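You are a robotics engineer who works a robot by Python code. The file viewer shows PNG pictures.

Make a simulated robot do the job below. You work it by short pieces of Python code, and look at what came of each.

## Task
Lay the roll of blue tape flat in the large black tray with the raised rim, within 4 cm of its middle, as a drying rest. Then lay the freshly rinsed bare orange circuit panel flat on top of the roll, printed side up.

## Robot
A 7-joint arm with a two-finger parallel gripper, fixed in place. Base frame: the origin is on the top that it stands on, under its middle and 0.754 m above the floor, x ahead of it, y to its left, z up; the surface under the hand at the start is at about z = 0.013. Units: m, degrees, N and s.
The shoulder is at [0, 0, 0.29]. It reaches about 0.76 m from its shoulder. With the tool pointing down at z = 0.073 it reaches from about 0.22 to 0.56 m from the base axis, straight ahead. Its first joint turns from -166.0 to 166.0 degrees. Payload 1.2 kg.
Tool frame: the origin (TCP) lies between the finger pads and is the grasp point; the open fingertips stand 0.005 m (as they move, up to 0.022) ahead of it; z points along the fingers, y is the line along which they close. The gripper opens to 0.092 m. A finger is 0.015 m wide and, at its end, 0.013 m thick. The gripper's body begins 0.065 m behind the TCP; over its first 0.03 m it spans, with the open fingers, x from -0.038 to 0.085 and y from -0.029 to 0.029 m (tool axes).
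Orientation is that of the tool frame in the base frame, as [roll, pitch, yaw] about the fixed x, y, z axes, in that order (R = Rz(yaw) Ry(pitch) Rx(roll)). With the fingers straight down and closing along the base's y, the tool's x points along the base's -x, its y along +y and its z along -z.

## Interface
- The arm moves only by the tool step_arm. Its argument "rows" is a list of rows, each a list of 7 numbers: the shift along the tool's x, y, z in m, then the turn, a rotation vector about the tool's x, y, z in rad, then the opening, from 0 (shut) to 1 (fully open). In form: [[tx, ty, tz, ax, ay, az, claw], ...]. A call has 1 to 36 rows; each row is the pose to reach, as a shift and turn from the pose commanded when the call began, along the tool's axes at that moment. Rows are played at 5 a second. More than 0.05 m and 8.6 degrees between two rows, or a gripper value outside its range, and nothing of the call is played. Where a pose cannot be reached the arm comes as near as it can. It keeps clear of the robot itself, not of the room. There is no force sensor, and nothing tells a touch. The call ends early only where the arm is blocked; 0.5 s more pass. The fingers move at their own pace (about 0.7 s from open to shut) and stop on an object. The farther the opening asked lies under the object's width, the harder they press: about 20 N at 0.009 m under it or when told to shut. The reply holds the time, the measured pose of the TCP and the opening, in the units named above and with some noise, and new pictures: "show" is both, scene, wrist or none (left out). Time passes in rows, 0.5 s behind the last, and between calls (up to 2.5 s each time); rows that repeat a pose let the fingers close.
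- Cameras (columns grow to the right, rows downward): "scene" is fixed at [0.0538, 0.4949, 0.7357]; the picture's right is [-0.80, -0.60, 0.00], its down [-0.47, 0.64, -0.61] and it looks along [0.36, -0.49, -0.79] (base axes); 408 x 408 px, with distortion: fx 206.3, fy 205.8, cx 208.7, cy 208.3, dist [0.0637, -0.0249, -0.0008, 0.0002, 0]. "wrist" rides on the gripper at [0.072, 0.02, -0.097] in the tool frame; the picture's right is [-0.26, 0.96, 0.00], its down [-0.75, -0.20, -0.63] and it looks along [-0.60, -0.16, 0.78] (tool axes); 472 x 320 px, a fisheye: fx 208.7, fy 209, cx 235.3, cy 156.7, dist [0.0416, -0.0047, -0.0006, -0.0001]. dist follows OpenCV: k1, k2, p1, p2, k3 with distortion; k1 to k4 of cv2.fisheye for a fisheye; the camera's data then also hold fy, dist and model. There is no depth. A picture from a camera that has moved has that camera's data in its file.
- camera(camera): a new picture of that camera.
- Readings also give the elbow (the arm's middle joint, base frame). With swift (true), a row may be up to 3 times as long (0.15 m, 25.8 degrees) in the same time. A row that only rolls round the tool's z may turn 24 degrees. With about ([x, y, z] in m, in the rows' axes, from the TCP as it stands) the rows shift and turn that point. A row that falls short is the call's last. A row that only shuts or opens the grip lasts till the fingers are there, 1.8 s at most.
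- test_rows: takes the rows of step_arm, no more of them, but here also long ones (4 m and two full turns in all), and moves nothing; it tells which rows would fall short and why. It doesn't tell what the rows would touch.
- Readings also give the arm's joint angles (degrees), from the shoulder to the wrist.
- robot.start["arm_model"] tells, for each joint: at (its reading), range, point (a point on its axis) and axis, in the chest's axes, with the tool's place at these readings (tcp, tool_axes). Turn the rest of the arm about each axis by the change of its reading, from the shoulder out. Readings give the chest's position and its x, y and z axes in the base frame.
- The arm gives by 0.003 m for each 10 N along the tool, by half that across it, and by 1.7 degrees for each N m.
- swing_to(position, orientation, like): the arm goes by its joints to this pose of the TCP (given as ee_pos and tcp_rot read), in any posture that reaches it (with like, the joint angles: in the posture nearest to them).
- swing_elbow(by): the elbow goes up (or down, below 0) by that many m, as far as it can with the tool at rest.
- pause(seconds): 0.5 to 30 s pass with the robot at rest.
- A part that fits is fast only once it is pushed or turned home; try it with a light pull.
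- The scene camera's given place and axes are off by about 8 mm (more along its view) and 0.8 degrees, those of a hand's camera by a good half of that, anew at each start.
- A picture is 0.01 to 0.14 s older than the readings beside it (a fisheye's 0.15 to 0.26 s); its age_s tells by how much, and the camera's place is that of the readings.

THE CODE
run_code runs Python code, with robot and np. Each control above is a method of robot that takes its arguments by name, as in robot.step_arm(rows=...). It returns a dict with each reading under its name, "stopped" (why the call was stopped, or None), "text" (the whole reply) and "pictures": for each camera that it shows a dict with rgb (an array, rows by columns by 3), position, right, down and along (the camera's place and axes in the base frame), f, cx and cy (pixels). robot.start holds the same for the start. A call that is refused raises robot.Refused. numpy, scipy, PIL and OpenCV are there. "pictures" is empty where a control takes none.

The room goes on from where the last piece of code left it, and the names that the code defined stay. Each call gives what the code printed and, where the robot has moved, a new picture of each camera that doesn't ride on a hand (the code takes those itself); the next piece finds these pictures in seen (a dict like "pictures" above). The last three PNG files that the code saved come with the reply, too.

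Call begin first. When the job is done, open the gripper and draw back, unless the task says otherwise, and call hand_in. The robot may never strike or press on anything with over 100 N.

Request:
begin()

```text
The code runs in /workdir/runs/start0.
time_s: 0.0
ee_pos: [0.2668, -0.2277, 0.255]
tcp_rot: [179.9, 0.1, -180.0]
width: 0.0917
joint angles: [35.8, 14.9, -5.9, 105.8, -3.0, 59.4, -38.9]
elbow: [0.0819, -0.0625, 0.5639]
chest position: [0.0004, -0.0001, 0.2904]
chest axes: [[1.0, -0.0002, 0.0], [0.0002, 1.0, 0.0], [0.0, 0.0, 1.0]]
at 0 s; pictures: scene
```

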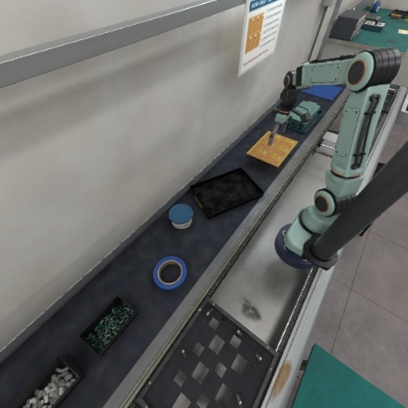

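```python
import cv2, json
from PIL import Image
print({k:v for k,v in robot.start.items() if k not in('pictures',)})
s=robot.camera(camera="scene"); w=robot.camera(camera="wrist")
print(s.keys())
for r in (s,w):
    for k,p in r['pictures'].items():
        print(k,{a:b for a,b in p.items() if a!='rgb'})
Image.fromarray(s['pictures']['scene']['rgb']).resize((1224,1224),Image.LANCZOS).save('scene.png')
Image.fromarray(w['pictures']['wrist']['rgb']).resize((1416,960),Image.LANCZOS).save('wrist.png')
```

```text
{'stopped': None, 'text': 'time_s: 0.0\nee_pos: [0.2668, -0.2277, 0.255]\ntcp_rot: [179.9, 0.1, -180.0]\nwidth: 0.0917\njoint angles: [35.8, 14.9, -5.9, 105.8, -3.0, 59.4, -38.9]\nelbow: [0.0819, -0.0625, 0.5639]\nchest position: [0.0004, -0.0001, 0.2904]\nchest axes: [[1.0, -0.0002, 0.0], [0.0002, 1.0, 0.0], [0.0, 0.0, 1.0]]', 'time_s': 0.0, 'ee_pos': [0.2668, -0.2277, 0.255], 'tcp_rot': [179.9, 0.1, -180.0], 'width': 0.0917, 'joint angles': [35.8, 14.9, -5.9, 105.8, -3.0, 59.4, -38.9], 'elbow': [0.0819, -0.0625, 0.5639], 'chest position': [0.0004, -0.0001, 0.2904], 'chest axes': [[1.0, -0.0002, 0.0], [0.0002, 1.0, 0.0], [0.0, 0.0, 1.0]], 'arm_model': {'at': [35.77, 14.87, -5.94, 105.81, -2.99, 59.36, -38.93], 'range': [[-164.0, 164.0], [-84.0, 118.0], [-147.0, 147.0], [2.0, 147.0], [-84.0, 84.0], [-115.0, 115.0], [-172.0, 172.0]], 'point': [[0.0, 0.0, -0.1], [0.0, 0.0, 0.0], [0.0181, -0.0131, 0.0841], [0.082, -0.0629, 0.2727], [0.2311, -0.1979, 0.1885], [0.2673, -0.2271, 0.161], [0.2673, -0.2271, 0.091]], 'axis': [[0.0, 0.0, -1.0], [0.5846, 0.8113, 0.0], [0.2083, -0.1501, 0.9665], [0.6626, 0.7485, -0.0266], [-0.3964, 0.3204, -0.8604], [0.6286, 0.7777, 0.0], [0.0, 0.0, -1.0]], 'slides': [False, False, False, False, False, False, False], 'tcp': [0.2673, -0.2271, -0.035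], 'tool_axes': [[-1.0, 0.0002, 0.0], [0.0002, 1.0, 0.0], [0.0, 0.0, -1.0]]}}
dict_keys(['stopped', 'text', 'taken', 'pictures'])
scene {'position': array([0.0538, 0.4949, 0.7357]), 'right': array([-0.8014, -0.5981,  0.    ]), 'down': array([-0.4749,  0.6363, -0.608 ]), 'along': array([ 0.3637, -0.4873, -0.7939]), 'f': 206.3, 'cx': 208.7, 'cy': 208.3, 'fy': 205.8, 'dist': array([ 0.0637, -0.0249, -0.0008,  0.0002,  0.    ]), 'model': 'radial', 'age_s': 0.06}
wrist {'position': array([ 0.1963, -0.2076,  0.3518]), 'right': array([ 2.631e-01,  9.648e-01, -4.000e-04]), 'down': array([ 0.7532, -0.2051,  0.625 ]), 'along': array([ 0.6029, -0.1647, -0.7807]), 'f': 208.7, 'cx': 235.3, 'cy': 156.7, 'fy': 209.0, 'dist': array([ 0.0416, -0.0047, -0.0006, -0.0001]), 'model': 'fisheye', 'age_s': 0.206}
at 0 s; pictures: scene.png, wrist.png
```

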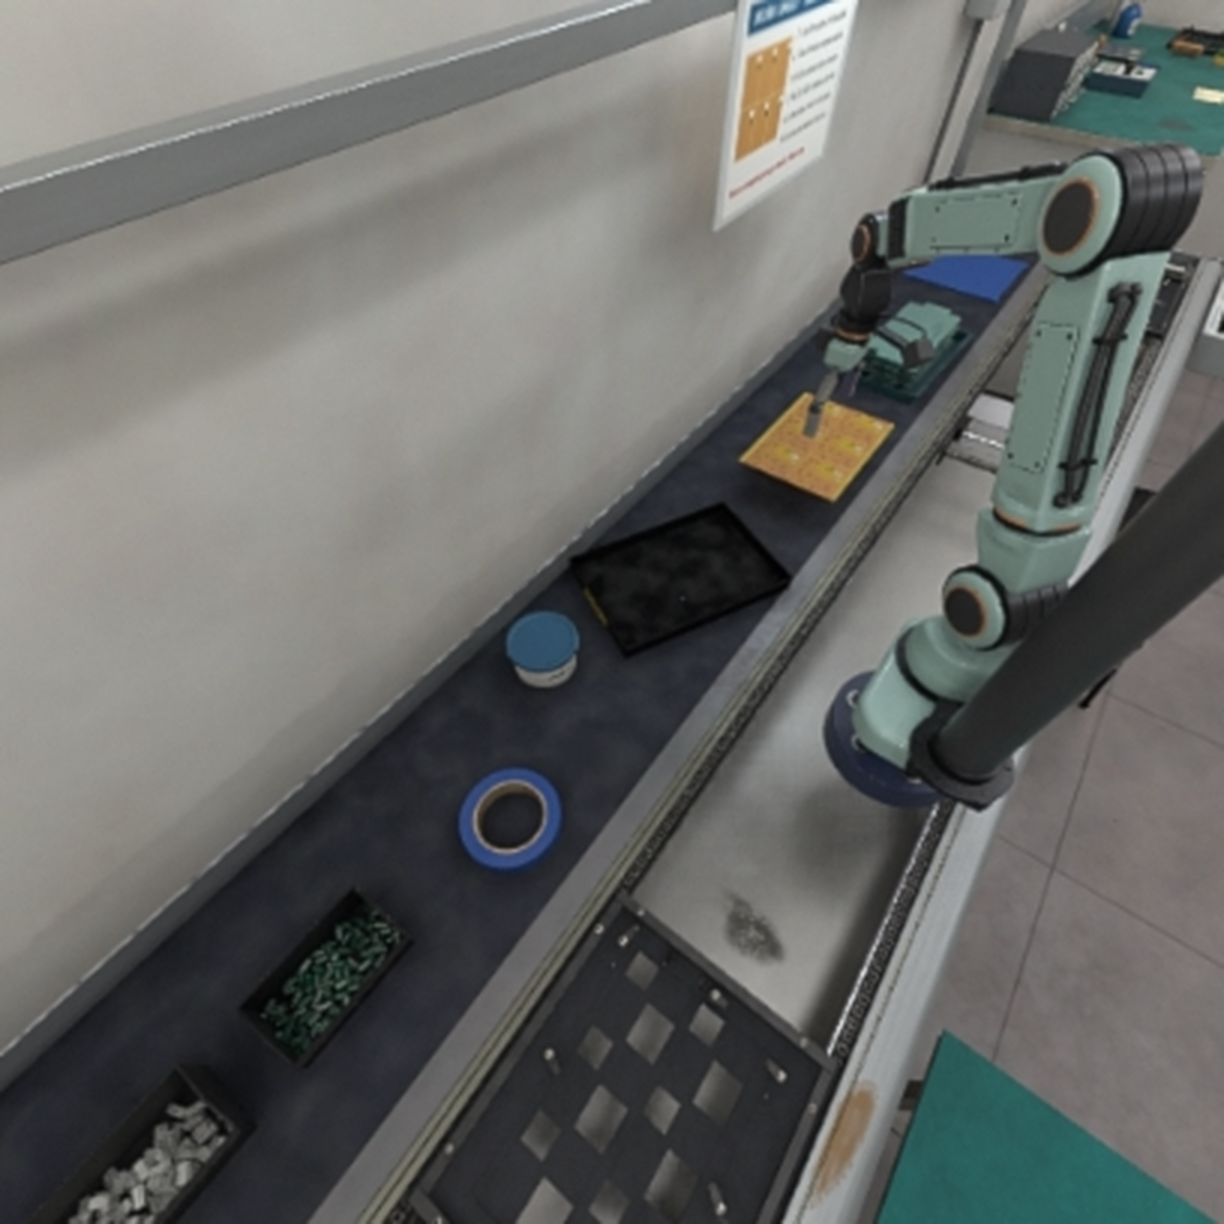

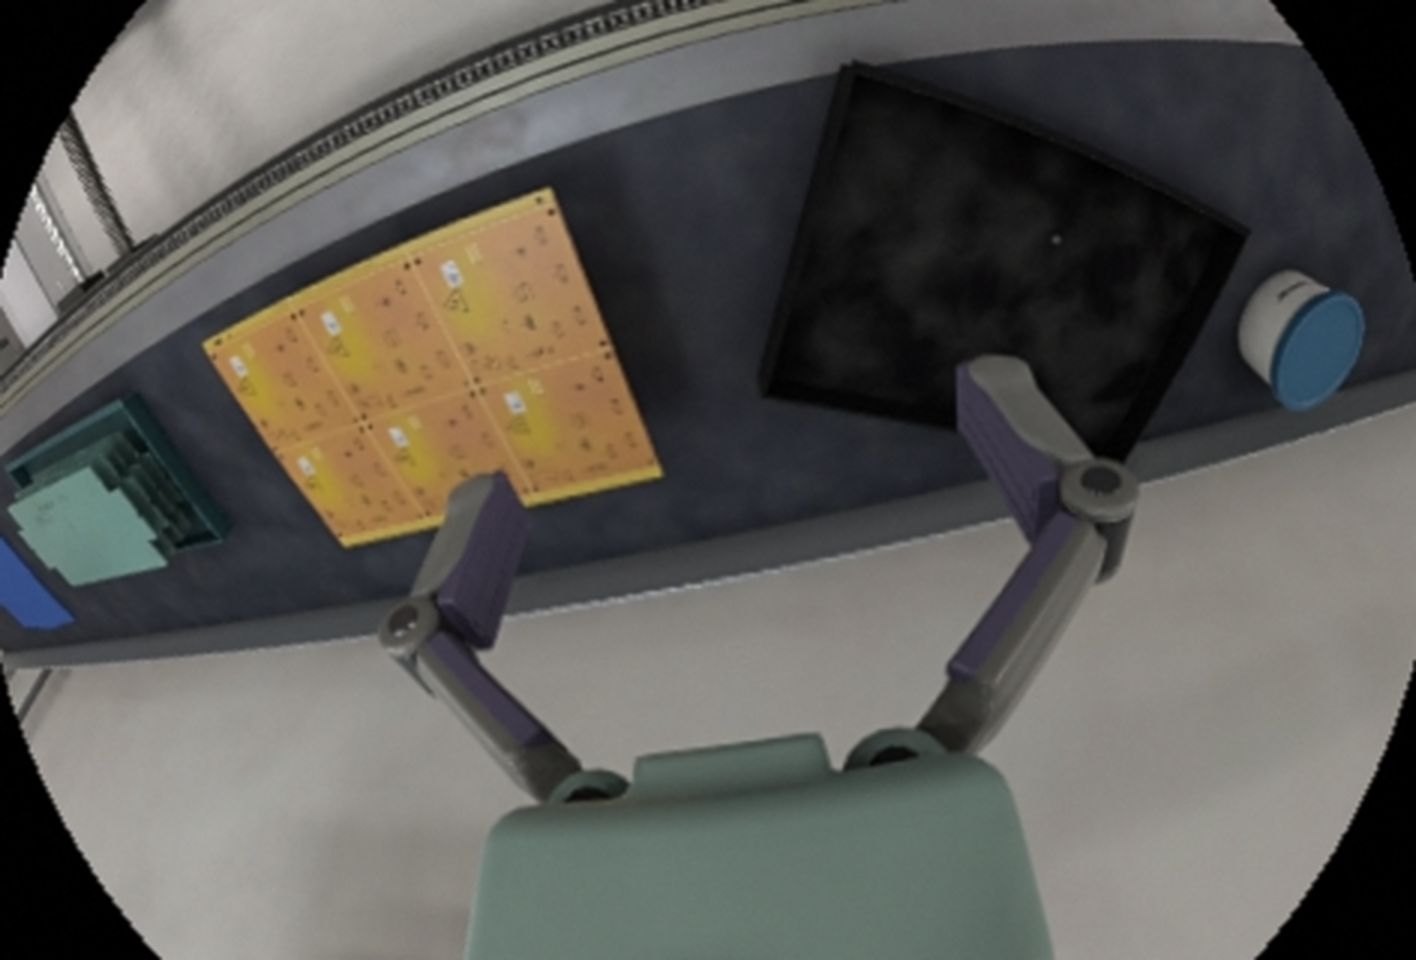

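```python
from scipy.spatial.transform import Rotation as Rot
def ray(p,u,v):
    K=np.array([[p['f'],0,p['cx']],[0,p['fy'],p['cy']],[0,0,1.]])
    pt=np.array([[[u,v]]],float)
    if p['model']=='fisheye':
        x=(u-p['cx'])/p['f']; y=(v-p['cy'])/p['fy']; td=np.hypot(x,y); th=td
        k=p['dist']
        for i in range(20):
            f=th*(1+k[0]*th**2+k[1]*th**4+k[2]*th**6+k[3]*th**8)-td
            df=1+3*k[0]*th**2+5*k[1]*th**4+7*k[2]*th**6+9*k[3]*th**8
            th-=f/df
        d=np.array([x/td*np.sin(th),y/td*np.sin(th),np.cos(th)]) if td>1e-9 else np.array([0,0,1.])
    else:
        q=cv2.undistortPointsIter(pt,K,np.array(p['dist']),None,None,(3,100,1e-9))[0,0]
        d=np.array([q[0],q[1],1.])
    d=d[0]*p['right']+d[1]*p['down']+d[2]*p['along']
    return np.array(p['position']),d/np.linalg.norm(d)
def proj(p,P):
    P=np.atleast_2d(np.array(P,float))-p['position']
    c=np.stack([P@p['right'],P@p['down'],P@p['along']],1)
    if p['model']=='fisheye':
        r=np.hypot(c[:,0],c[:,1]); th=np.arctan2(r,c[:,2]); k=p['dist']
        td=th*(1+k[0]*th**2+k[1]*th**4+k[2]*th**6+k[3]*th**8)
        return np.stack([p['cx']+p['f']*td*c[:,0]/r,p['cy']+p['fy']*td*c[:,1]/r],1)
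    K=np.array([[p['f'],0,p['cx']],[0,p['fy'],p['cy']],[0,0,1.]])
    return cv2.projectPoints(c,np.zeros(3),np.zeros(3),K,np.array(p['dist']))[0][:,0]
def onz(p,u,v,z):
    o,d=ray(p,u,v); return o+d*(z-o[2])/d[2]
def tri(obs):
    A=np.zeros((3,3));b=np.zeros(3);R=[]
    for p,u,v in obs:
        o,d=ray(p,u,v); M=np.eye(3)-np.outer(d,d);A+=M;b+=M@o;R.append((o,M))
    X=np.linalg.solve(A,b)
    return X.round(4),[round(float(np.linalg.norm(M@(X-o))),4) for o,M in R]
def un(u,v,s=3): return ((u+.5)/s-.5,(v+.5)/s-.5)
S0=s['pictures']['scene'];W0=w['pictures']['wrist']
pairs={'panel near(+y,-x)':((834,501),(551,187)),'panel(+y,+x)':((739,460),(663,475)),'panel(-y,+x)':((806,393),(344,547)),'panel(-y,-x)':((894,425),(203,345)),
'tray1':((791,579),(850,63)),'tray2':((723,503),(762,392)),'tray3':((628,656),(1250,232)),'tub':((542,640),(1318,350))}
for k,(a,b) in pairs.items(): print(k,tri([(S0,*un(*a)),(W0,*un(*b))]))
print('tape',onz(S0,*un(510,817),0.04))
def crop(p,box,sc,name):
    im=Image.fromarray(p['rgb']).crop(box); im.resize((im.width*sc,im.height*sc),Image.BICUBIC).save(name)
crop(S0,(230,110,320,190),12,'c1.png');crop(S0,(135,190,215,300),10,'c2.png')
```

```text
panel near(+y,-x) (array([ 0.2372, -0.2853,  0.0906]), [0.0022, 0.0022])
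panel(+y,+x) (array([ 0.4063, -0.2903,  0.083 ]), [0.005, 0.005])
panel(-y,+x) (array([ 0.4097, -0.5314,  0.0803]), [0.0042, 0.0042])
panel(-y,-x) (array([ 0.2333, -0.4784,  0.1187]), [0.0016, 0.0016])
tray1 (array([ 0.2245, -0.1461,  0.044 ]), [0.0035, 0.0035])
tray2 (array([ 0.392 , -0.2273,  0.0435]), [0.0048, 0.0048])
tray3 (array([0.3437, 0.1057, 0.0351]), [0.0011, 0.0011])
tub (array([0.4327, 0.1721, 0.0642]), [0.0052, 0.0052])
tape [0.3150267  0.36768554 0.04      ]
at 0 s; pictures: c1.png, c2.png
```

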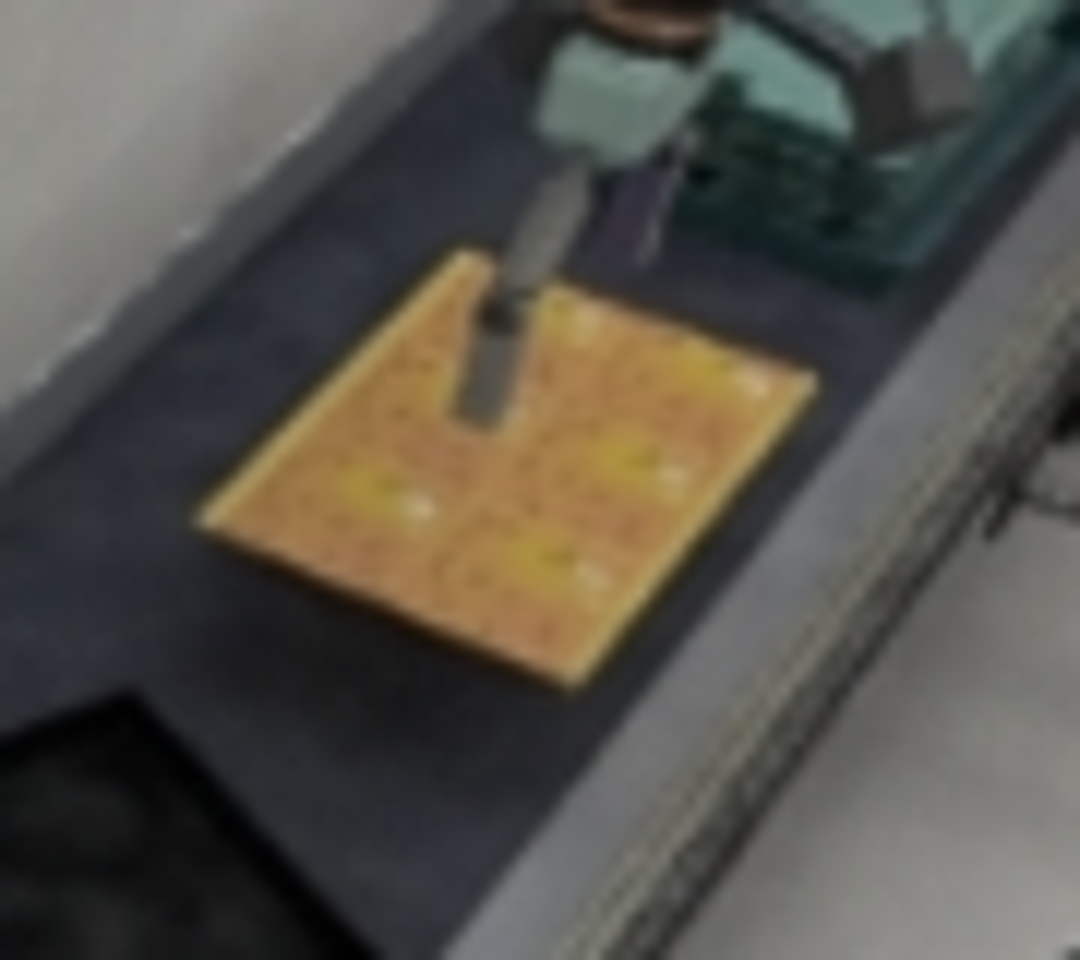

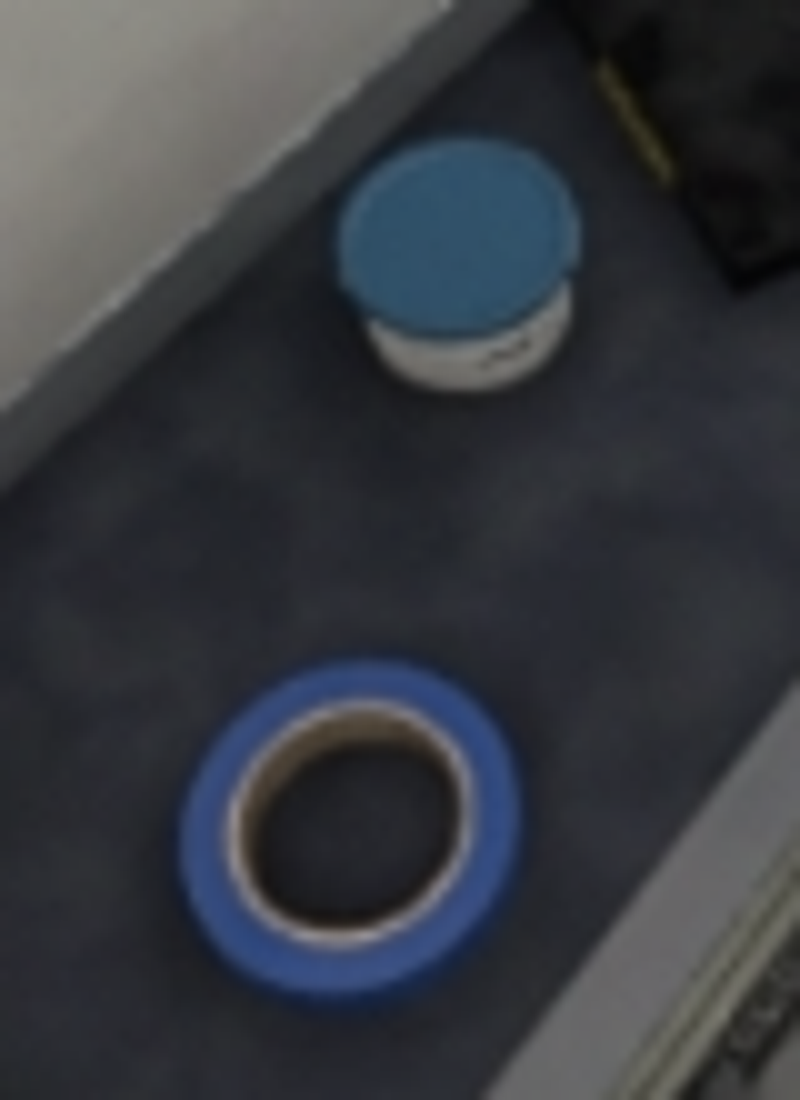

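```python
def Rm(rpy): return Rot.from_euler('xyz',rpy,degrees=True).as_matrix()
cur={'p':np.array([0.2673,-0.2271,0.2554]),'R':np.array(robot.start['arm_model']['tool_axes']).T,'c':1.0}
cur['R']=Rot.from_matrix(cur['R']).as_matrix()
last={}
def mkrows(p,R,c,step=0.03,astep=6,p0=None,R0=None):
    p0=cur['p'];R0=cur['R']
    dp=R0.T@(np.array(p)-p0); rv=Rot.from_matrix(R0.T@R).as_rotvec()
    n=int(max(1,np.ceil(np.linalg.norm(dp)/step),np.ceil(np.degrees(np.linalg.norm(rv))/astep)))
    return [[*(dp*i/n),*(rv*i/n),c] for i in range(1,n+1)]
def rep(r):
    print('t',r['time_s'],'pos',r['ee_pos'],'rot',r['tcp_rot'],'w',r['width'],'q',r['joint angles'],'elb',r['elbow'],'stopped',r['stopped'])
def move(p=None,R=None,c=None,step=0.03,astep=6,hold=0,quiet=False):
    p=cur['p'].copy() if p is None else np.array(p,float); R=cur['R'] if R is None else R; c=cur['c'] if c is None else c
    while True:
        rows=mkrows(p,R,c,step,astep)
        part=len(rows)+hold>36
        rows=rows[:30] if part else rows+[rows[-1]]*hold
        rows=[[float(x) for x in r] for r in rows]
        r=robot.step_arm(rows=rows,show='none')
        l=np.array(rows[-1])
        cur['p']=cur['p']+cur['R']@l[:3]; cur['R']=cur['R']@Rot.from_rotvec(l[3:6]).as_matrix(); cur['c']=c
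        last['r']=r
        if r['stopped']:
            print('STOPPED',r['text']); cur['p']=np.array(r['ee_pos']);cur['R']=Rm(r['tcp_rot']); return r
        if not part: break
    if not quiet: rep(r)
    return r
def test(p,R=None):
    R=cur['R'] if R is None else R
    rows=mkrows(p,R,cur['c'],0.05,10)
    print(robot.test_rows(rows=[[float(x) for x in r] for r in rows[:36]])['text'])
V={}
def snap(name,sc=3,cam='wrist',gamma=1.0):
    p=robot.camera(camera=cam)['pictures'][cam]; V[name]=p
    a=p['rgb']
    if gamma!=1: a=(255*(a/255.)**gamma).astype(np.uint8)
    im=Image.fromarray(a); im.resize((im.width*sc,im.height*sc),Image.BICUBIC).save(name+'.png'); return p
V['w0']=W0;V['s0']=S0
D=Rm([180,0,180])
move([0.27,-0.40,0.255],D); robot.pause(seconds=0.5); snap('w1')
move([0.27,-0.05,0.255],D); robot.pause(seconds=0.5); snap('w2',gamma=0.7)
move([0.27,0.33,0.22],D); robot.pause(seconds=0.5); snap('w3')
```

```text
t 1.9 pos [0.2711, -0.3997, 0.2539] rot [179.8, 0.1, -180.0] w 0.0917 q [54.7, 41.8, -5.3, 62.4, -14.5, 75.6, -44.6] elb [0.1252, -0.1772, 0.4867] stopped None
t 5.5 pos [0.2696, -0.0488, 0.2543] rot [180.0, 0.1, 179.9] w 0.0917 q [16.3, 1.1, 6.1, 123.6, 0.3, 55.3, -10.3] elb [0.036, -0.0096, 0.5809] stopped None
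t 9.4 pos [0.269, 0.3315, 0.2204] rot [179.9, 0.1, -180.0] w 0.0917 q [-36.3, 34.0, 27.0, 86.5, 29.6, 59.0, 33.2] elb [0.1431, 0.1198, 0.5145] stopped None
at 10 s; pictures: scene, w1.png, w2.png, w3.png
```

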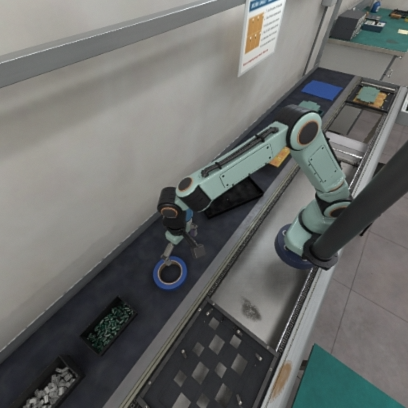

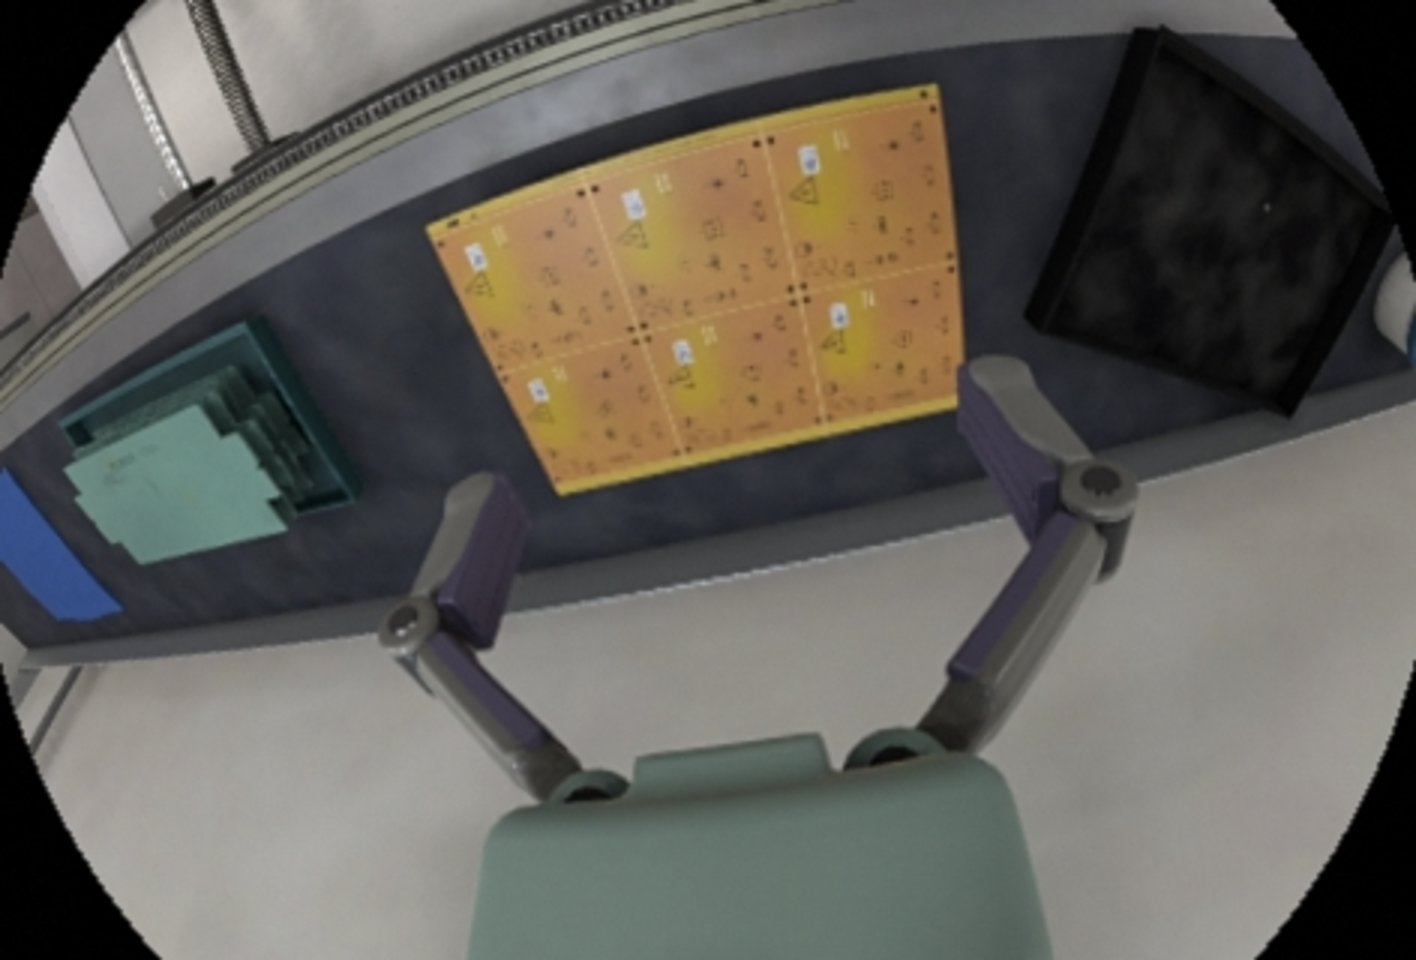

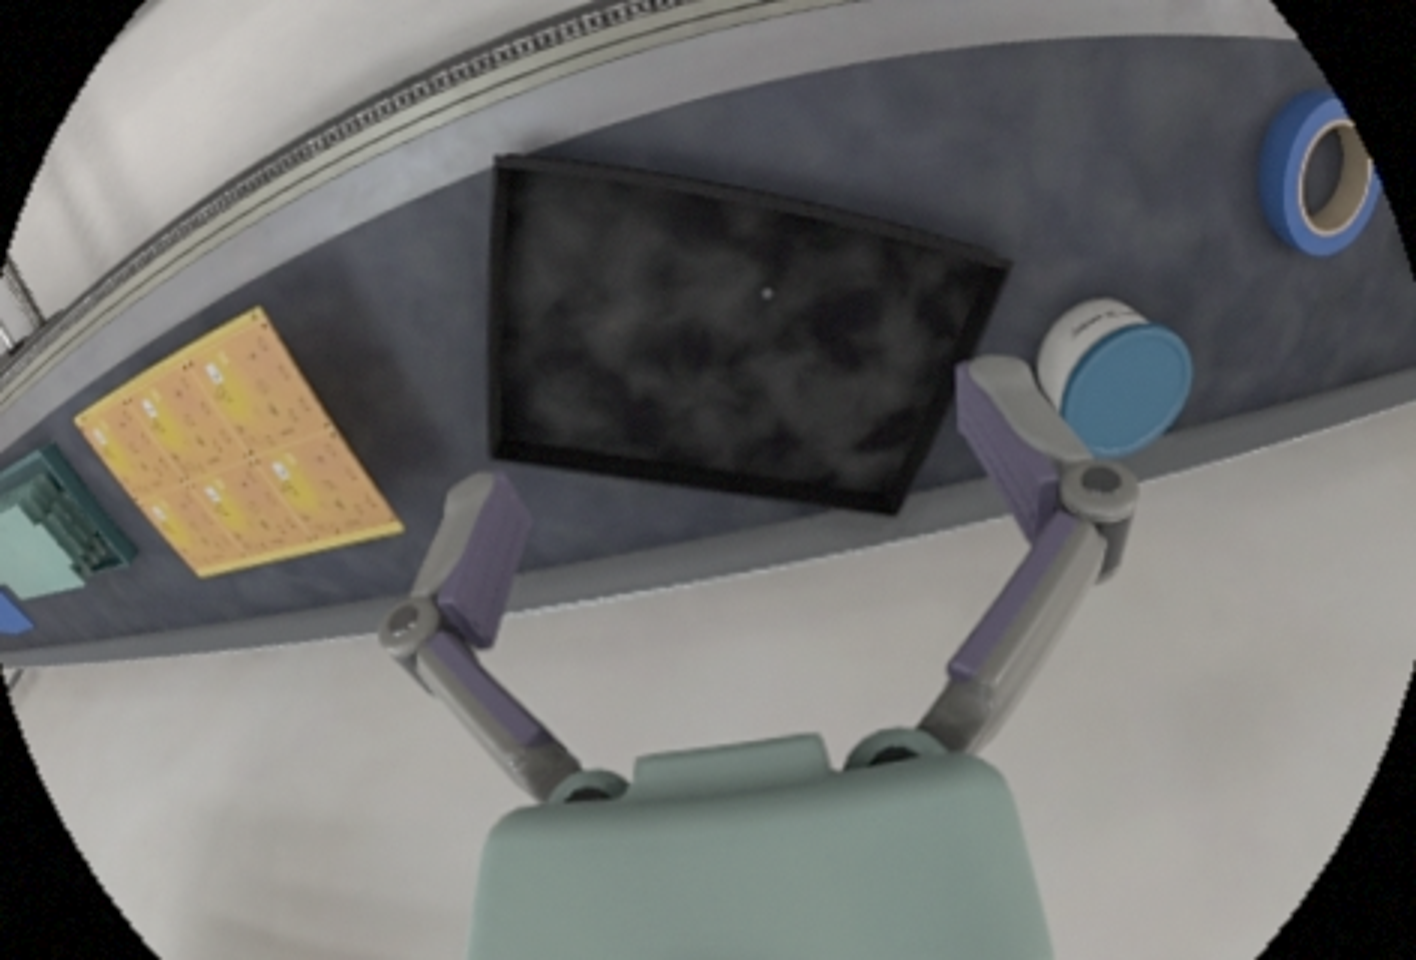

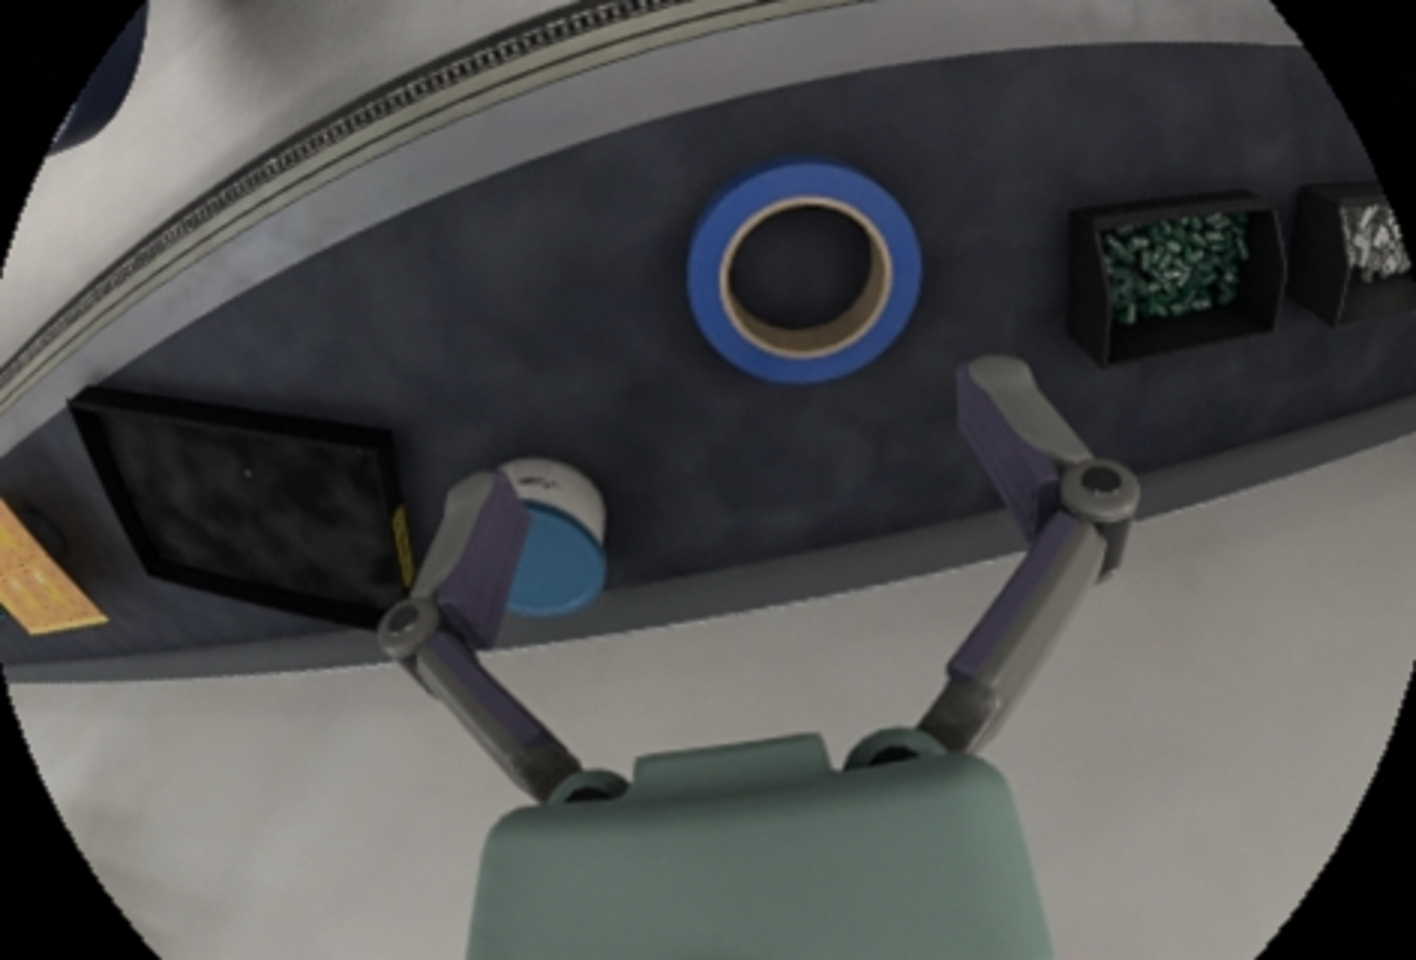

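```python
def T(**kw): return tri([(V[k],*un(*v)) for k,v in kw.items()])
print('P+y-x',T(w0=(551,187),w1=(938,83),w2=(259,306)))
print('P+y+x',T(w0=(663,475),w2=(404,531),w3=(108,622)))
print('P-y+x',T(w0=(344,547),w1=(560,496),w2=(200,577),w3=(31,634)))
print('P-y-x',T(w0=(203,345),w1=(426,226),w2=(74,419)))
print('tray a',T(w0=(850,63),w1=(1160,27),w2=(496,155),w3=(70,402)))
print('tray b',T(w0=(762,392),w1=(1030,325),w2=(491,458),w3=(148,574)))
print('tray c',T(w0=(1250,232),w2=(1013,262),w3=(392,432)))
print('tray d',T(w1=(1292,417),w2=(897,516)))
print('dot',T(w0=(1056,239),w1=(1267,207),w2=(767,293),w3=(248,473)))
for z in (0.03,0.04,0.05):
    print(z)
    for k,pts in (('w3',[(721,280),(806,197),(892,268),(803,358)]),('w3',[(690,275),(808,163),(921,265),(800,383)]),('w2',[(1298,185),(1345,120),(1325,238)]),('s0',[(473,825),(547,812),(515,780),(505,853)])):
        P=np.array([onz(V[k],*un(*q),z) for q in pts])[:,:2]
        A=np.c_[2*P,np.ones(len(P))];x=np.linalg.lstsq(A,(P**2).sum(1),rcond=None)[0]
        print(k,x[:2].round(4),np.sqrt(x[2]+x[0]**2+x[1]**2).round(4))
im=Image.fromarray((255*(V['w3']['rgb']/255.)**0.55).astype(np.uint8)).crop((0,130,80,230)).resize((960,1200),Image.BICUBIC);im.save('c1.png')
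```

```text
P+y-x (array([ 0.2368, -0.2906,  0.0765]), [0.0009, 0.0005, 0.0005])
P+y+x (array([ 0.4033, -0.2885,  0.0824]), [0.0022, 0.0008, 0.0026])
P-y+x (array([ 0.4025, -0.522 ,  0.0846]), [0.0008, 0.0018, 0.0011, 0.0024])
P-y-x (array([ 0.2371, -0.5227,  0.0817]), [0.0006, 0.0007, 0.0002])
tray a (array([ 0.2221, -0.1457,  0.0384]), [0.0005, 0.0015, 0.0026, 0.0032])
tray b (array([ 0.391 , -0.2301,  0.0376]), [0.0032, 0.0062, 0.0028, 0.0045])
tray c (array([0.346 , 0.1112, 0.0274]), [0.0026, 0.0019, 0.0037])
tray d (array([0.5135, 0.0223, 0.0368]), [0.0014, 0.0014])
dot (array([ 0.3406, -0.0344,  0.0173]), [0.0008, 0.0022, 0.0014, 0.0022])
0.03
w3 [0.3186 0.3681] 0.0423
w3 [0.3182 0.3681] 0.0574
w2 [0.3177 0.3726] 0.0424
s0 [0.3202 0.3641] 0.0426
0.04
w3 [0.3144 0.3675] 0.0408
w3 [0.314  0.3675] 0.0554
w2 [0.314 0.36 ] 0.0411
s0 [0.3165 0.366 ] 0.042
0.05
w3 [0.3102 0.3668] 0.0393
w3 [0.3098 0.3668] 0.0534
w2 [0.3103 0.3475] 0.0397
s0 [0.3127 0.3678] 0.0414
at 10 s; pictures: c1.png
```

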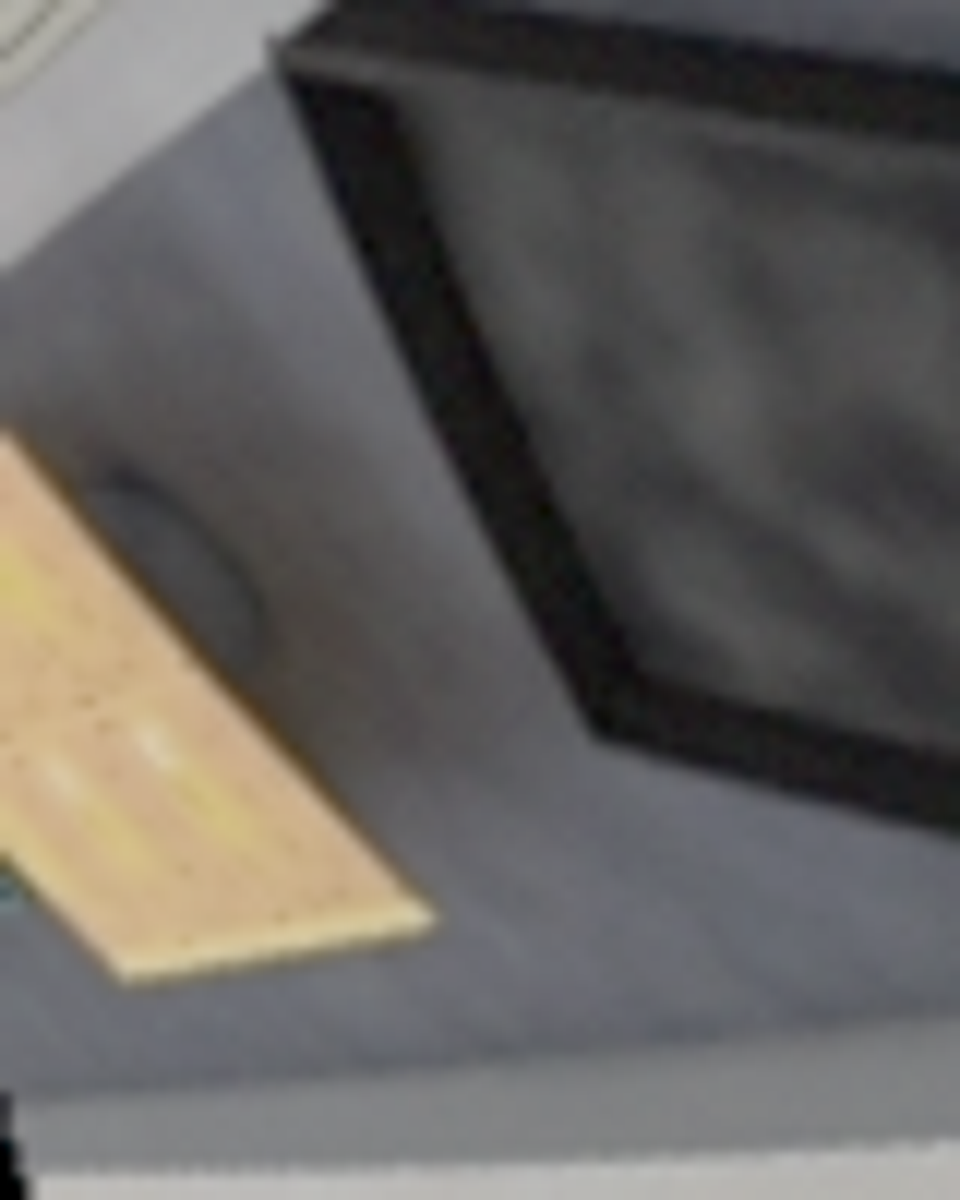

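```python
from scipy.optimize import least_squares
AM=robot.start['arm_model']; q0=np.array(AM['at']); LIM=np.array(AM['range']); PT=np.array(AM['point'])+[0,0,0.2904]; AX=np.array(AM['axis']); AX/=np.linalg.norm(AX,axis=1)[:,None]
TCP0=np.array(AM['tcp'])+[0,0,0.2904]; R0_=Rot.from_matrix(np.array(AM['tool_axes']).T).as_matrix()
def fk(q,allp=False):
    R=np.eye(3);t=np.zeros(3);pts=[]
    for i in range(7):
        pts.append(R@PT[i]+t)
        Ri=Rot.from_rotvec(AX[i]*np.radians(q[i]-q0[i])).as_matrix()
        t=t+R@(PT[i]-Ri@PT[i]);R=R@Ri
    if allp: return R@TCP0+t,R@R0_,np.array(pts)
    return R@TCP0+t,R@R0_
print(fk(last['r']['joint angles'],True))
def ik(p,R,qi,w=0.0005):
    def f(q):
        a,b=fk(q); return np.r_[(a-p)*10,Rot.from_matrix(b@R.T).as_rotvec(),w*np.radians(q-qi)]
    r=least_squares(f,np.clip(qi,LIM[:,0]+1,LIM[:,1]-1),bounds=(LIM[:,0],LIM[:,1]),x_scale=50)
    return r.x,np.linalg.norm(r.fun[:6])
def Rside(az,tilt,up):
    # tool z heading az (deg), tilted down by tilt; up=+1: tool y up
    z=np.array([np.cos(np.radians(az))*np.cos(np.radians(tilt)),np.sin(np.radians(az))*np.cos(np.radians(tilt)),-np.sin(np.radians(tilt))])
    y=np.array([0,0,1.])-z*z[2];y/=np.linalg.norm(y);y*=up
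    return np.stack([np.cross(y,z),y,z],1)
rng=np.random.default_rng(0)
def sols(p,R,n=8):
    out=[]
    for i in range(n):
        qi=np.array([-np.degrees(np.arctan2(p[1],p[0]))+rng.uniform(-40,40),rng.uniform(10,70),rng.uniform(-60,60),rng.uniform(60,130),rng.uniform(-80,80),rng.uniform(-100,100),rng.uniform(-170,170)])
        q,e=ik(np.array(p),R,qi)
        if e<0.003: out.append(q)
    return out
for name,p,az,t in (('pick -y',(0.32,-0.31,0.08),-90,0),('pick +x',(0.26,-0.406,0.08),0,0),('pick diag',(0.26,-0.31,0.08),-55,0),('place -60',(0.31,0.03,0.055),-60,6),('place -90',(0.36,0.04,0.055),-90,6),('place 64',(0.32,-0.15,0.055),64,6),('place 45',(0.31,-0.12,0.055),45,6)):
    for up in (1,-1):
        print(name,up,'toolx',Rside(az,t,up)[:,0].round(2))
        for q in sols(p,Rside(az,t,up),6)[:3]: print('   ',q.round(0),fk(q,True)[2][3].round(2))
```

```text
(array([0.26874994, 0.33162584, 0.22137842]), array([[-9.99999351e-01, -2.49257446e-04,  1.11168776e-03],
       [-2.48323769e-04,  9.99999616e-01,  8.39932656e-04],
       [-1.11189670e-03,  8.39656052e-04, -9.99999029e-01]]), array([[0.        , 0.        , 0.1904    ],
       [0.        , 0.        , 0.2904    ],
       [0.03925494, 0.02877183, 0.36253364],
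       [0.14053518, 0.12010113, 0.51594316],
       [0.22975845, 0.3060223 , 0.44510546],
       [0.26853205, 0.33146121, 0.41737823],
       [0.26860987, 0.33152001, 0.34737829]]))
pick -y 1 toolx [ 1.  0. -0.]
    [ -24.   98.  -47.  100.   38.   15. -165.] [0.27 0.09 0.23]
    [ -15.   91.  -34.   99.   54.   10. -172.] [0.28 0.06 0.26]
    [ -21.   95.  -43.  100.   43.   14. -167.] [0.27 0.08 0.24]
pick -y -1 toolx [-1. -0.  0.]
    [ 6. 83. -6. 94. 84. -7. -3.] [ 0.29 -0.03  0.29]
    [-11.  88. -28.  98.  61.   7.   5.] [0.29 0.04 0.27]
    [-15.  91. -34.  99.  54.  10.   8.] [0.28 0.06 0.26]
pick +x 1 toolx [-0.  1.  0.]
    [ 95.  89.  12.  70. -81.   9.  21.] [-0.02 -0.29  0.26]
    [125. 115.  77.  82.   4.  39. -30.] [-0.13 -0.23  0.16]
pick +x -1 toolx [ 0. -1.  0.]
    [118. 102.  55.  80. -31.  36. 172.] [-0.11 -0.26  0.21]
    [ 109.   94.   36.   76.  -57.   27. -172.] [-0.08 -0.28  0.25]
    [118. 102.  55.  80. -31.  36. 172.] [-0.11 -0.26  0.21]
pick diag 1 toolx [ 0.82  0.57 -0.  ]
    [  51.   75.    2.  129.  -11. -114.   77.] [ 0.18 -0.22  0.34]
    [ -10.  110.  -35.  126.   84.  -34. -119.] [0.26 0.03 0.17]
    [  47.   75.   -3.  129.  -19. -114.   75.] [ 0.2  -0.21  0.34]
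pick diag -1 toolx [-0.82 -0.57  0.  ]
    [  39.   76.  -12.  128.  -32. -115. -108.] [ 0.22 -0.19  0.33]
    [-10. 110. -35. 126.  84. -34.  61.] [0.26 0.03 0.17]
    [-10. 110. -35. 126.  84. -34.  61.] [0.26 0.03 0.17]
place -60 1 toolx [0.87 0.5  0.  ]
    [ -63.   82.  -11.  109.   66.   28. -165.] [0.14 0.26 0.3 ]
    [ -51.   82.    4.  107.   84.   20. -169.] [0.18 0.23 0.3 ]
place -60 -1 toolx [-0.87 -0.5   0.  ]
    [-84.  90. -36. 112.  31.  36.  27.] [0.05 0.29 0.27]
    [-51.  82.   4. 107.  84.  20.  11.] [0.18 0.23 0.3 ]
    [-53.  82.   1. 107.  81.  22.  12.] [0.18 0.23 0.3 ]
place -90 1 toolx [1. 0. 0.]
    [-61.  98. -41.  68.  55.  75. 172.] [0.16 0.24 0.23]
    [-61.  98. -41.  68.  55.  75. 172.] [0.16 0.24 0.23]
    [-61.  98. -41.  68.  55.  75. 172.] [0.16 0.24 0.23]
place -90 -1 toolx [-1. -0.  0.]
    [-66.  99. -54.  75.  11.  77.  25.] [0.14 0.25 0.23]
    [-66.  99. -55.  75.   8.  77.  27.] [0.14 0.25 0.23]
    [-54. 100. -33.  58.  84.  70. -32.] [0.18 0.22 0.21]
place 64 1 toolx [-0.9   0.44  0.  ]
    [ 81.  92.  32.  78. -59.  61.   4.] [ 0.06 -0.28  0.25]
    [ 86.  94.  42.  82. -38.  65.  -9.] [ 0.04 -0.29  0.25]
    [ 71.  91.  16.  72. -84.  49.  19.] [ 0.1  -0.27  0.26]
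place 64 -1 toolx [ 0.9  -0.44  0.  ]
    [  71.   91.   16.   72.  -84.   49. -161.] [ 0.1  -0.27  0.26]
    [ 94. 103.  64.  84.  17.  67. 136.] [ 0.01 -0.28  0.21]
    [  71.   91.   16.   72.  -84.   49. -161.] [ 0.1  -0.27  0.26]
place 45 1 toolx [-0.71  0.71  0.  ]
    [ 87.  86.  25. 106. -51.  33. -16.] [ 0.03 -0.29  0.29]
    [ 78.  83.  15. 104. -64.  28. -11.] [ 0.07 -0.28  0.3 ]
    [ 77.  83.  13. 104. -66.  28. -11.] [ 0.07 -0.28  0.3 ]
place 45 -1 toolx [ 0.71 -0.71  0.  ]
    [ 73.  82.   8. 103. -73.  25. 171.] [ 0.09 -0.28  0.3 ]
at 10 s; pictures: none, as the robot has not moved
```

```python
from PIL import ImageDraw
def rect(p,O,U,Vv,ur,vr,res,gamma=1.0,grid=0.01):
    us=np.arange(ur[0],ur[1],res);vs=np.arange(vr[0],vr[1],res)
    uu,vv=np.meshgrid(us,vs);P=np.array(O)+uu.reshape(-1,1)*np.array(U)+vv.reshape(-1,1)*np.array(Vv)
    px=proj(p,P).reshape(len(vs),len(us),2).astype(np.float32)
    a=cv2.remap(p['rgb'],px[...,0],px[...,1],cv2.INTER_CUBIC)
    a=(255*(a/255.)**gamma).astype(np.uint8)
    im=Image.fromarray(a);d=ImageDraw.Draw(im,'RGBA')
    if grid:
        for g in np.arange(np.ceil(ur[0]/grid)*grid,ur[1],grid):
            x=(g-ur[0])/res;d.line([(x,0),(x,im.height)],fill=(255,255,0,60));d.text((x+2,2),'%d'%round(g*1000),fill=(255,0,0,255))
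        for g in np.arange(np.ceil(vr[0]/grid)*grid,vr[1],grid):
            y=(g-vr[0])/res;d.line([(0,y),(im.width,y)],fill=(255,255,0,60));d.text((2,y+2),'%d'%round(g*1000),fill=(255,0,0,255))
    return im
ims=[]
for c in (1.0,0.35,0.0):
    move(c=c,hold=4); robot.pause(seconds=0.5); p=snap('g%d'%(c*100),sc=2)
    R=cur['R'];ims.append(rect(p,cur['p']+R[:,0]*0.0075,R[:,1],R[:,2],(-0.075,0.075),(-0.075,0.035),0.0002))
    V['g%d'%(c*100)]['tcp']=(cur['p'].copy(),R.copy())
o=Image.new('RGB',(750,1650))
for i,im in enumerate(ims): o.paste(im,(0,550*i))
o.save('c1.png')
move(c=1.0,hold=3)
```

```text
t 10.9 pos [0.2695, 0.3307, 0.2202] rot [179.9, 0.1, -180.0] w 0.0917 q [-36.3, 34.1, 26.9, 86.4, 29.6, 59.1, 33.2] elb [0.1431, 0.1198, 0.5145] stopped None
t 13.2 pos [0.2695, 0.3307, 0.2202] rot [179.9, 0.1, -180.0] w 0.0317 q [-36.3, 34.1, 26.9, 86.4, 29.6, 59.0, 33.2] elb [0.1431, 0.1198, 0.5145] stopped None
t 15.3 pos [0.2695, 0.3307, 0.2201] rot [179.9, 0.1, -180.0] w 0.0002 q [-36.3, 34.1, 26.9, 86.4, 29.6, 59.0, 33.2] elb [0.1431, 0.1198, 0.5145] stopped None
t 17.6 pos [0.2695, 0.3307, 0.2206] rot [179.9, 0.1, -180.0] w 0.0917 q [-36.3, 34.1, 26.9, 86.4, 29.6, 59.1, 33.1] elb [0.1431, 0.1198, 0.5145] stopped None
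at 18 s; pictures: scene, g35.png, g0.png, c1.png
```

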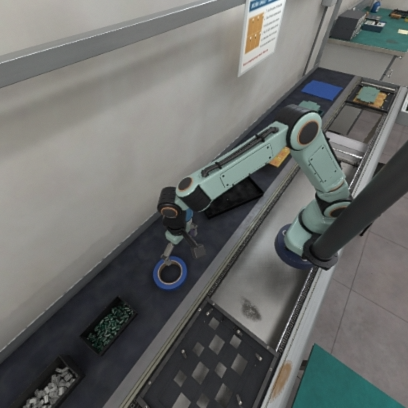

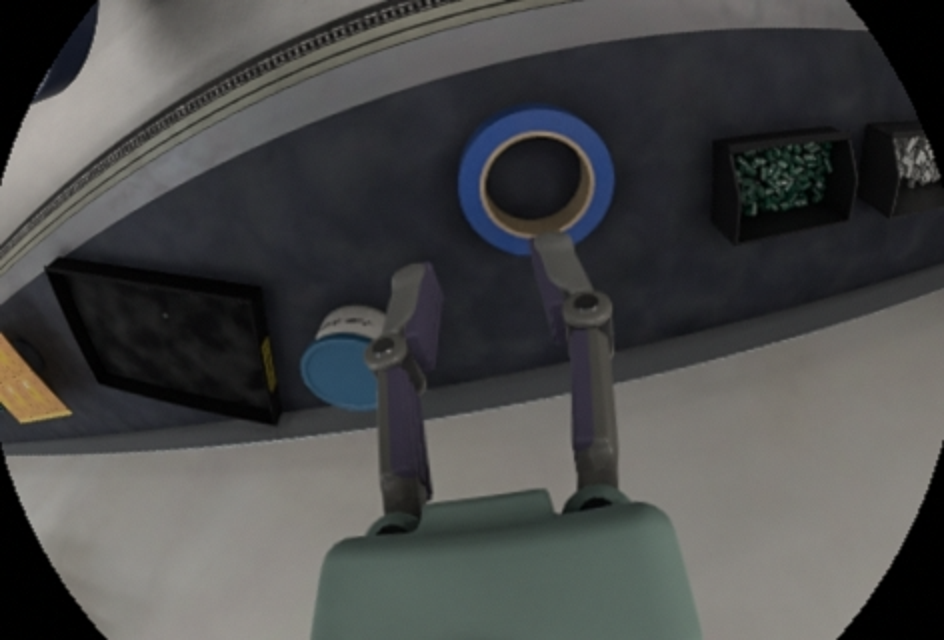

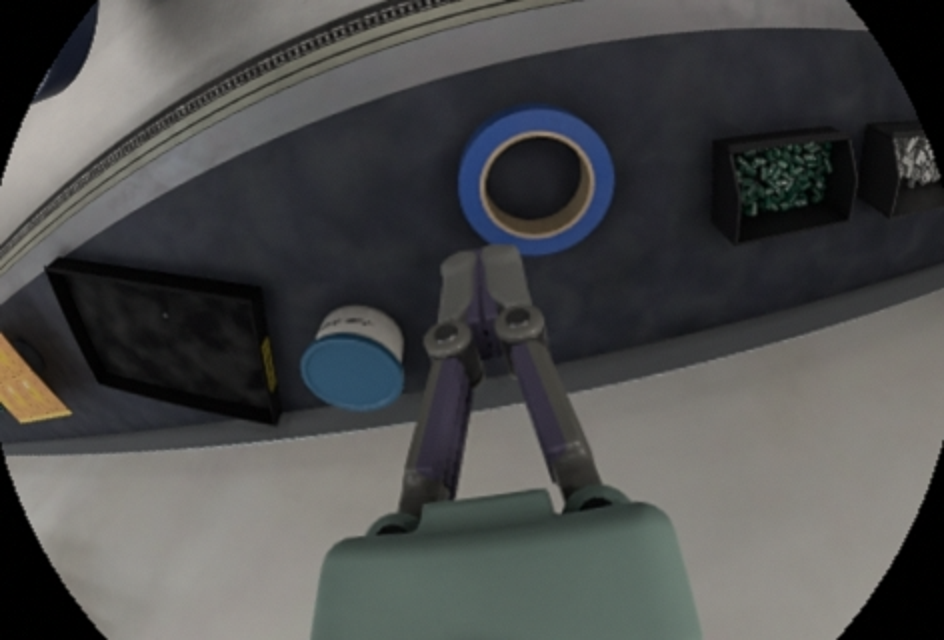

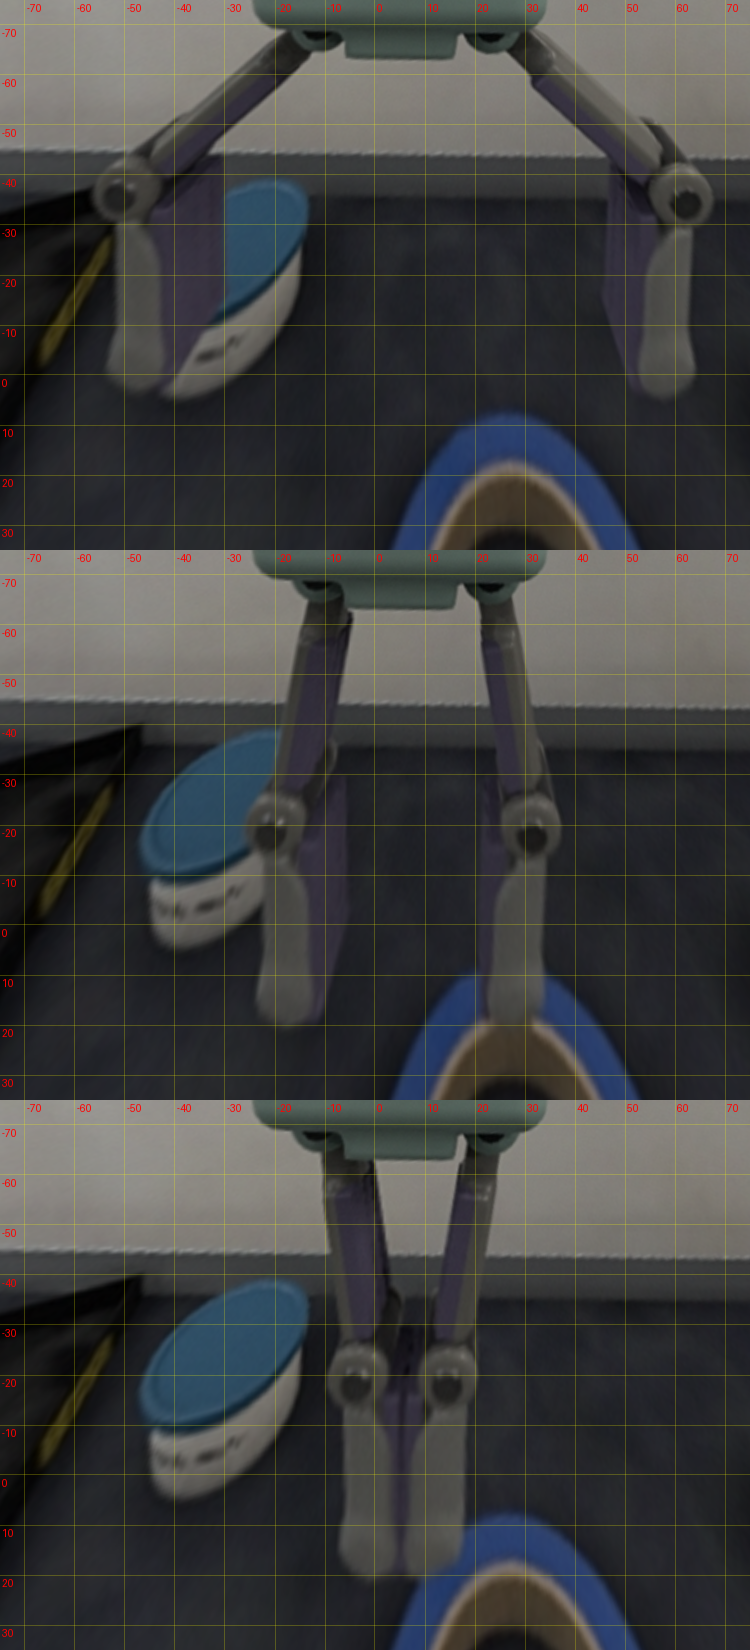

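```python
def shot(name,sc=2,gamma=1.0):
    r=robot.pause(seconds=0.6); p=snap(name,sc=sc,gamma=gamma); p['tcp']=(np.array(r['ee_pos']),Rm(r['tcp_rot'])); p['cmd']=(cur['p'].copy(),cur['R'].copy()); return p
def Rz(a): return Rot.from_euler('z',a,degrees=True).as_matrix()
def Ry(a): return Rot.from_euler('y',a,degrees=True).as_matrix()
def Rx(a): return Rot.from_euler('x',a,degrees=True).as_matrix()
move([0.30,0.37,0.13],D); shot('t1')
move([0.31,0.37,0.16],Rz(-75)@D); shot('t2')
move([0.33,0.10,0.2],Rz(-75)@D); shot('t3',gamma=0.7)
```

```text
t 19.1 pos [0.2992, 0.3698, 0.1301] rot [179.9, 0.1, -180.0] w 0.0917 q [-41.5, 51.2, 22.1, 74.4, 29.1, 52.9, 31.8] elb [0.1735, 0.1699, 0.4525] stopped None
t 22.8 pos [0.3098, 0.3696, 0.1588] rot [-180.0, -0.1, 104.9] w 0.0917 q [-36.7, 54.0, 36.2, 66.1, 52.9, 53.3, 88.4] elb [0.1889, 0.1635, 0.4418] stopped None
t 26.1 pos [0.3283, 0.0979, 0.1988] rot [-180.0, -0.1, 104.9] w 0.0917 q [21.0, 27.2, 52.8, 112.4, 31.3, 45.8, 80.0] elb [0.148, -0.0312, 0.5418] stopped None
at 27 s; pictures: scene, t1.png, t2.png, t3.png
```

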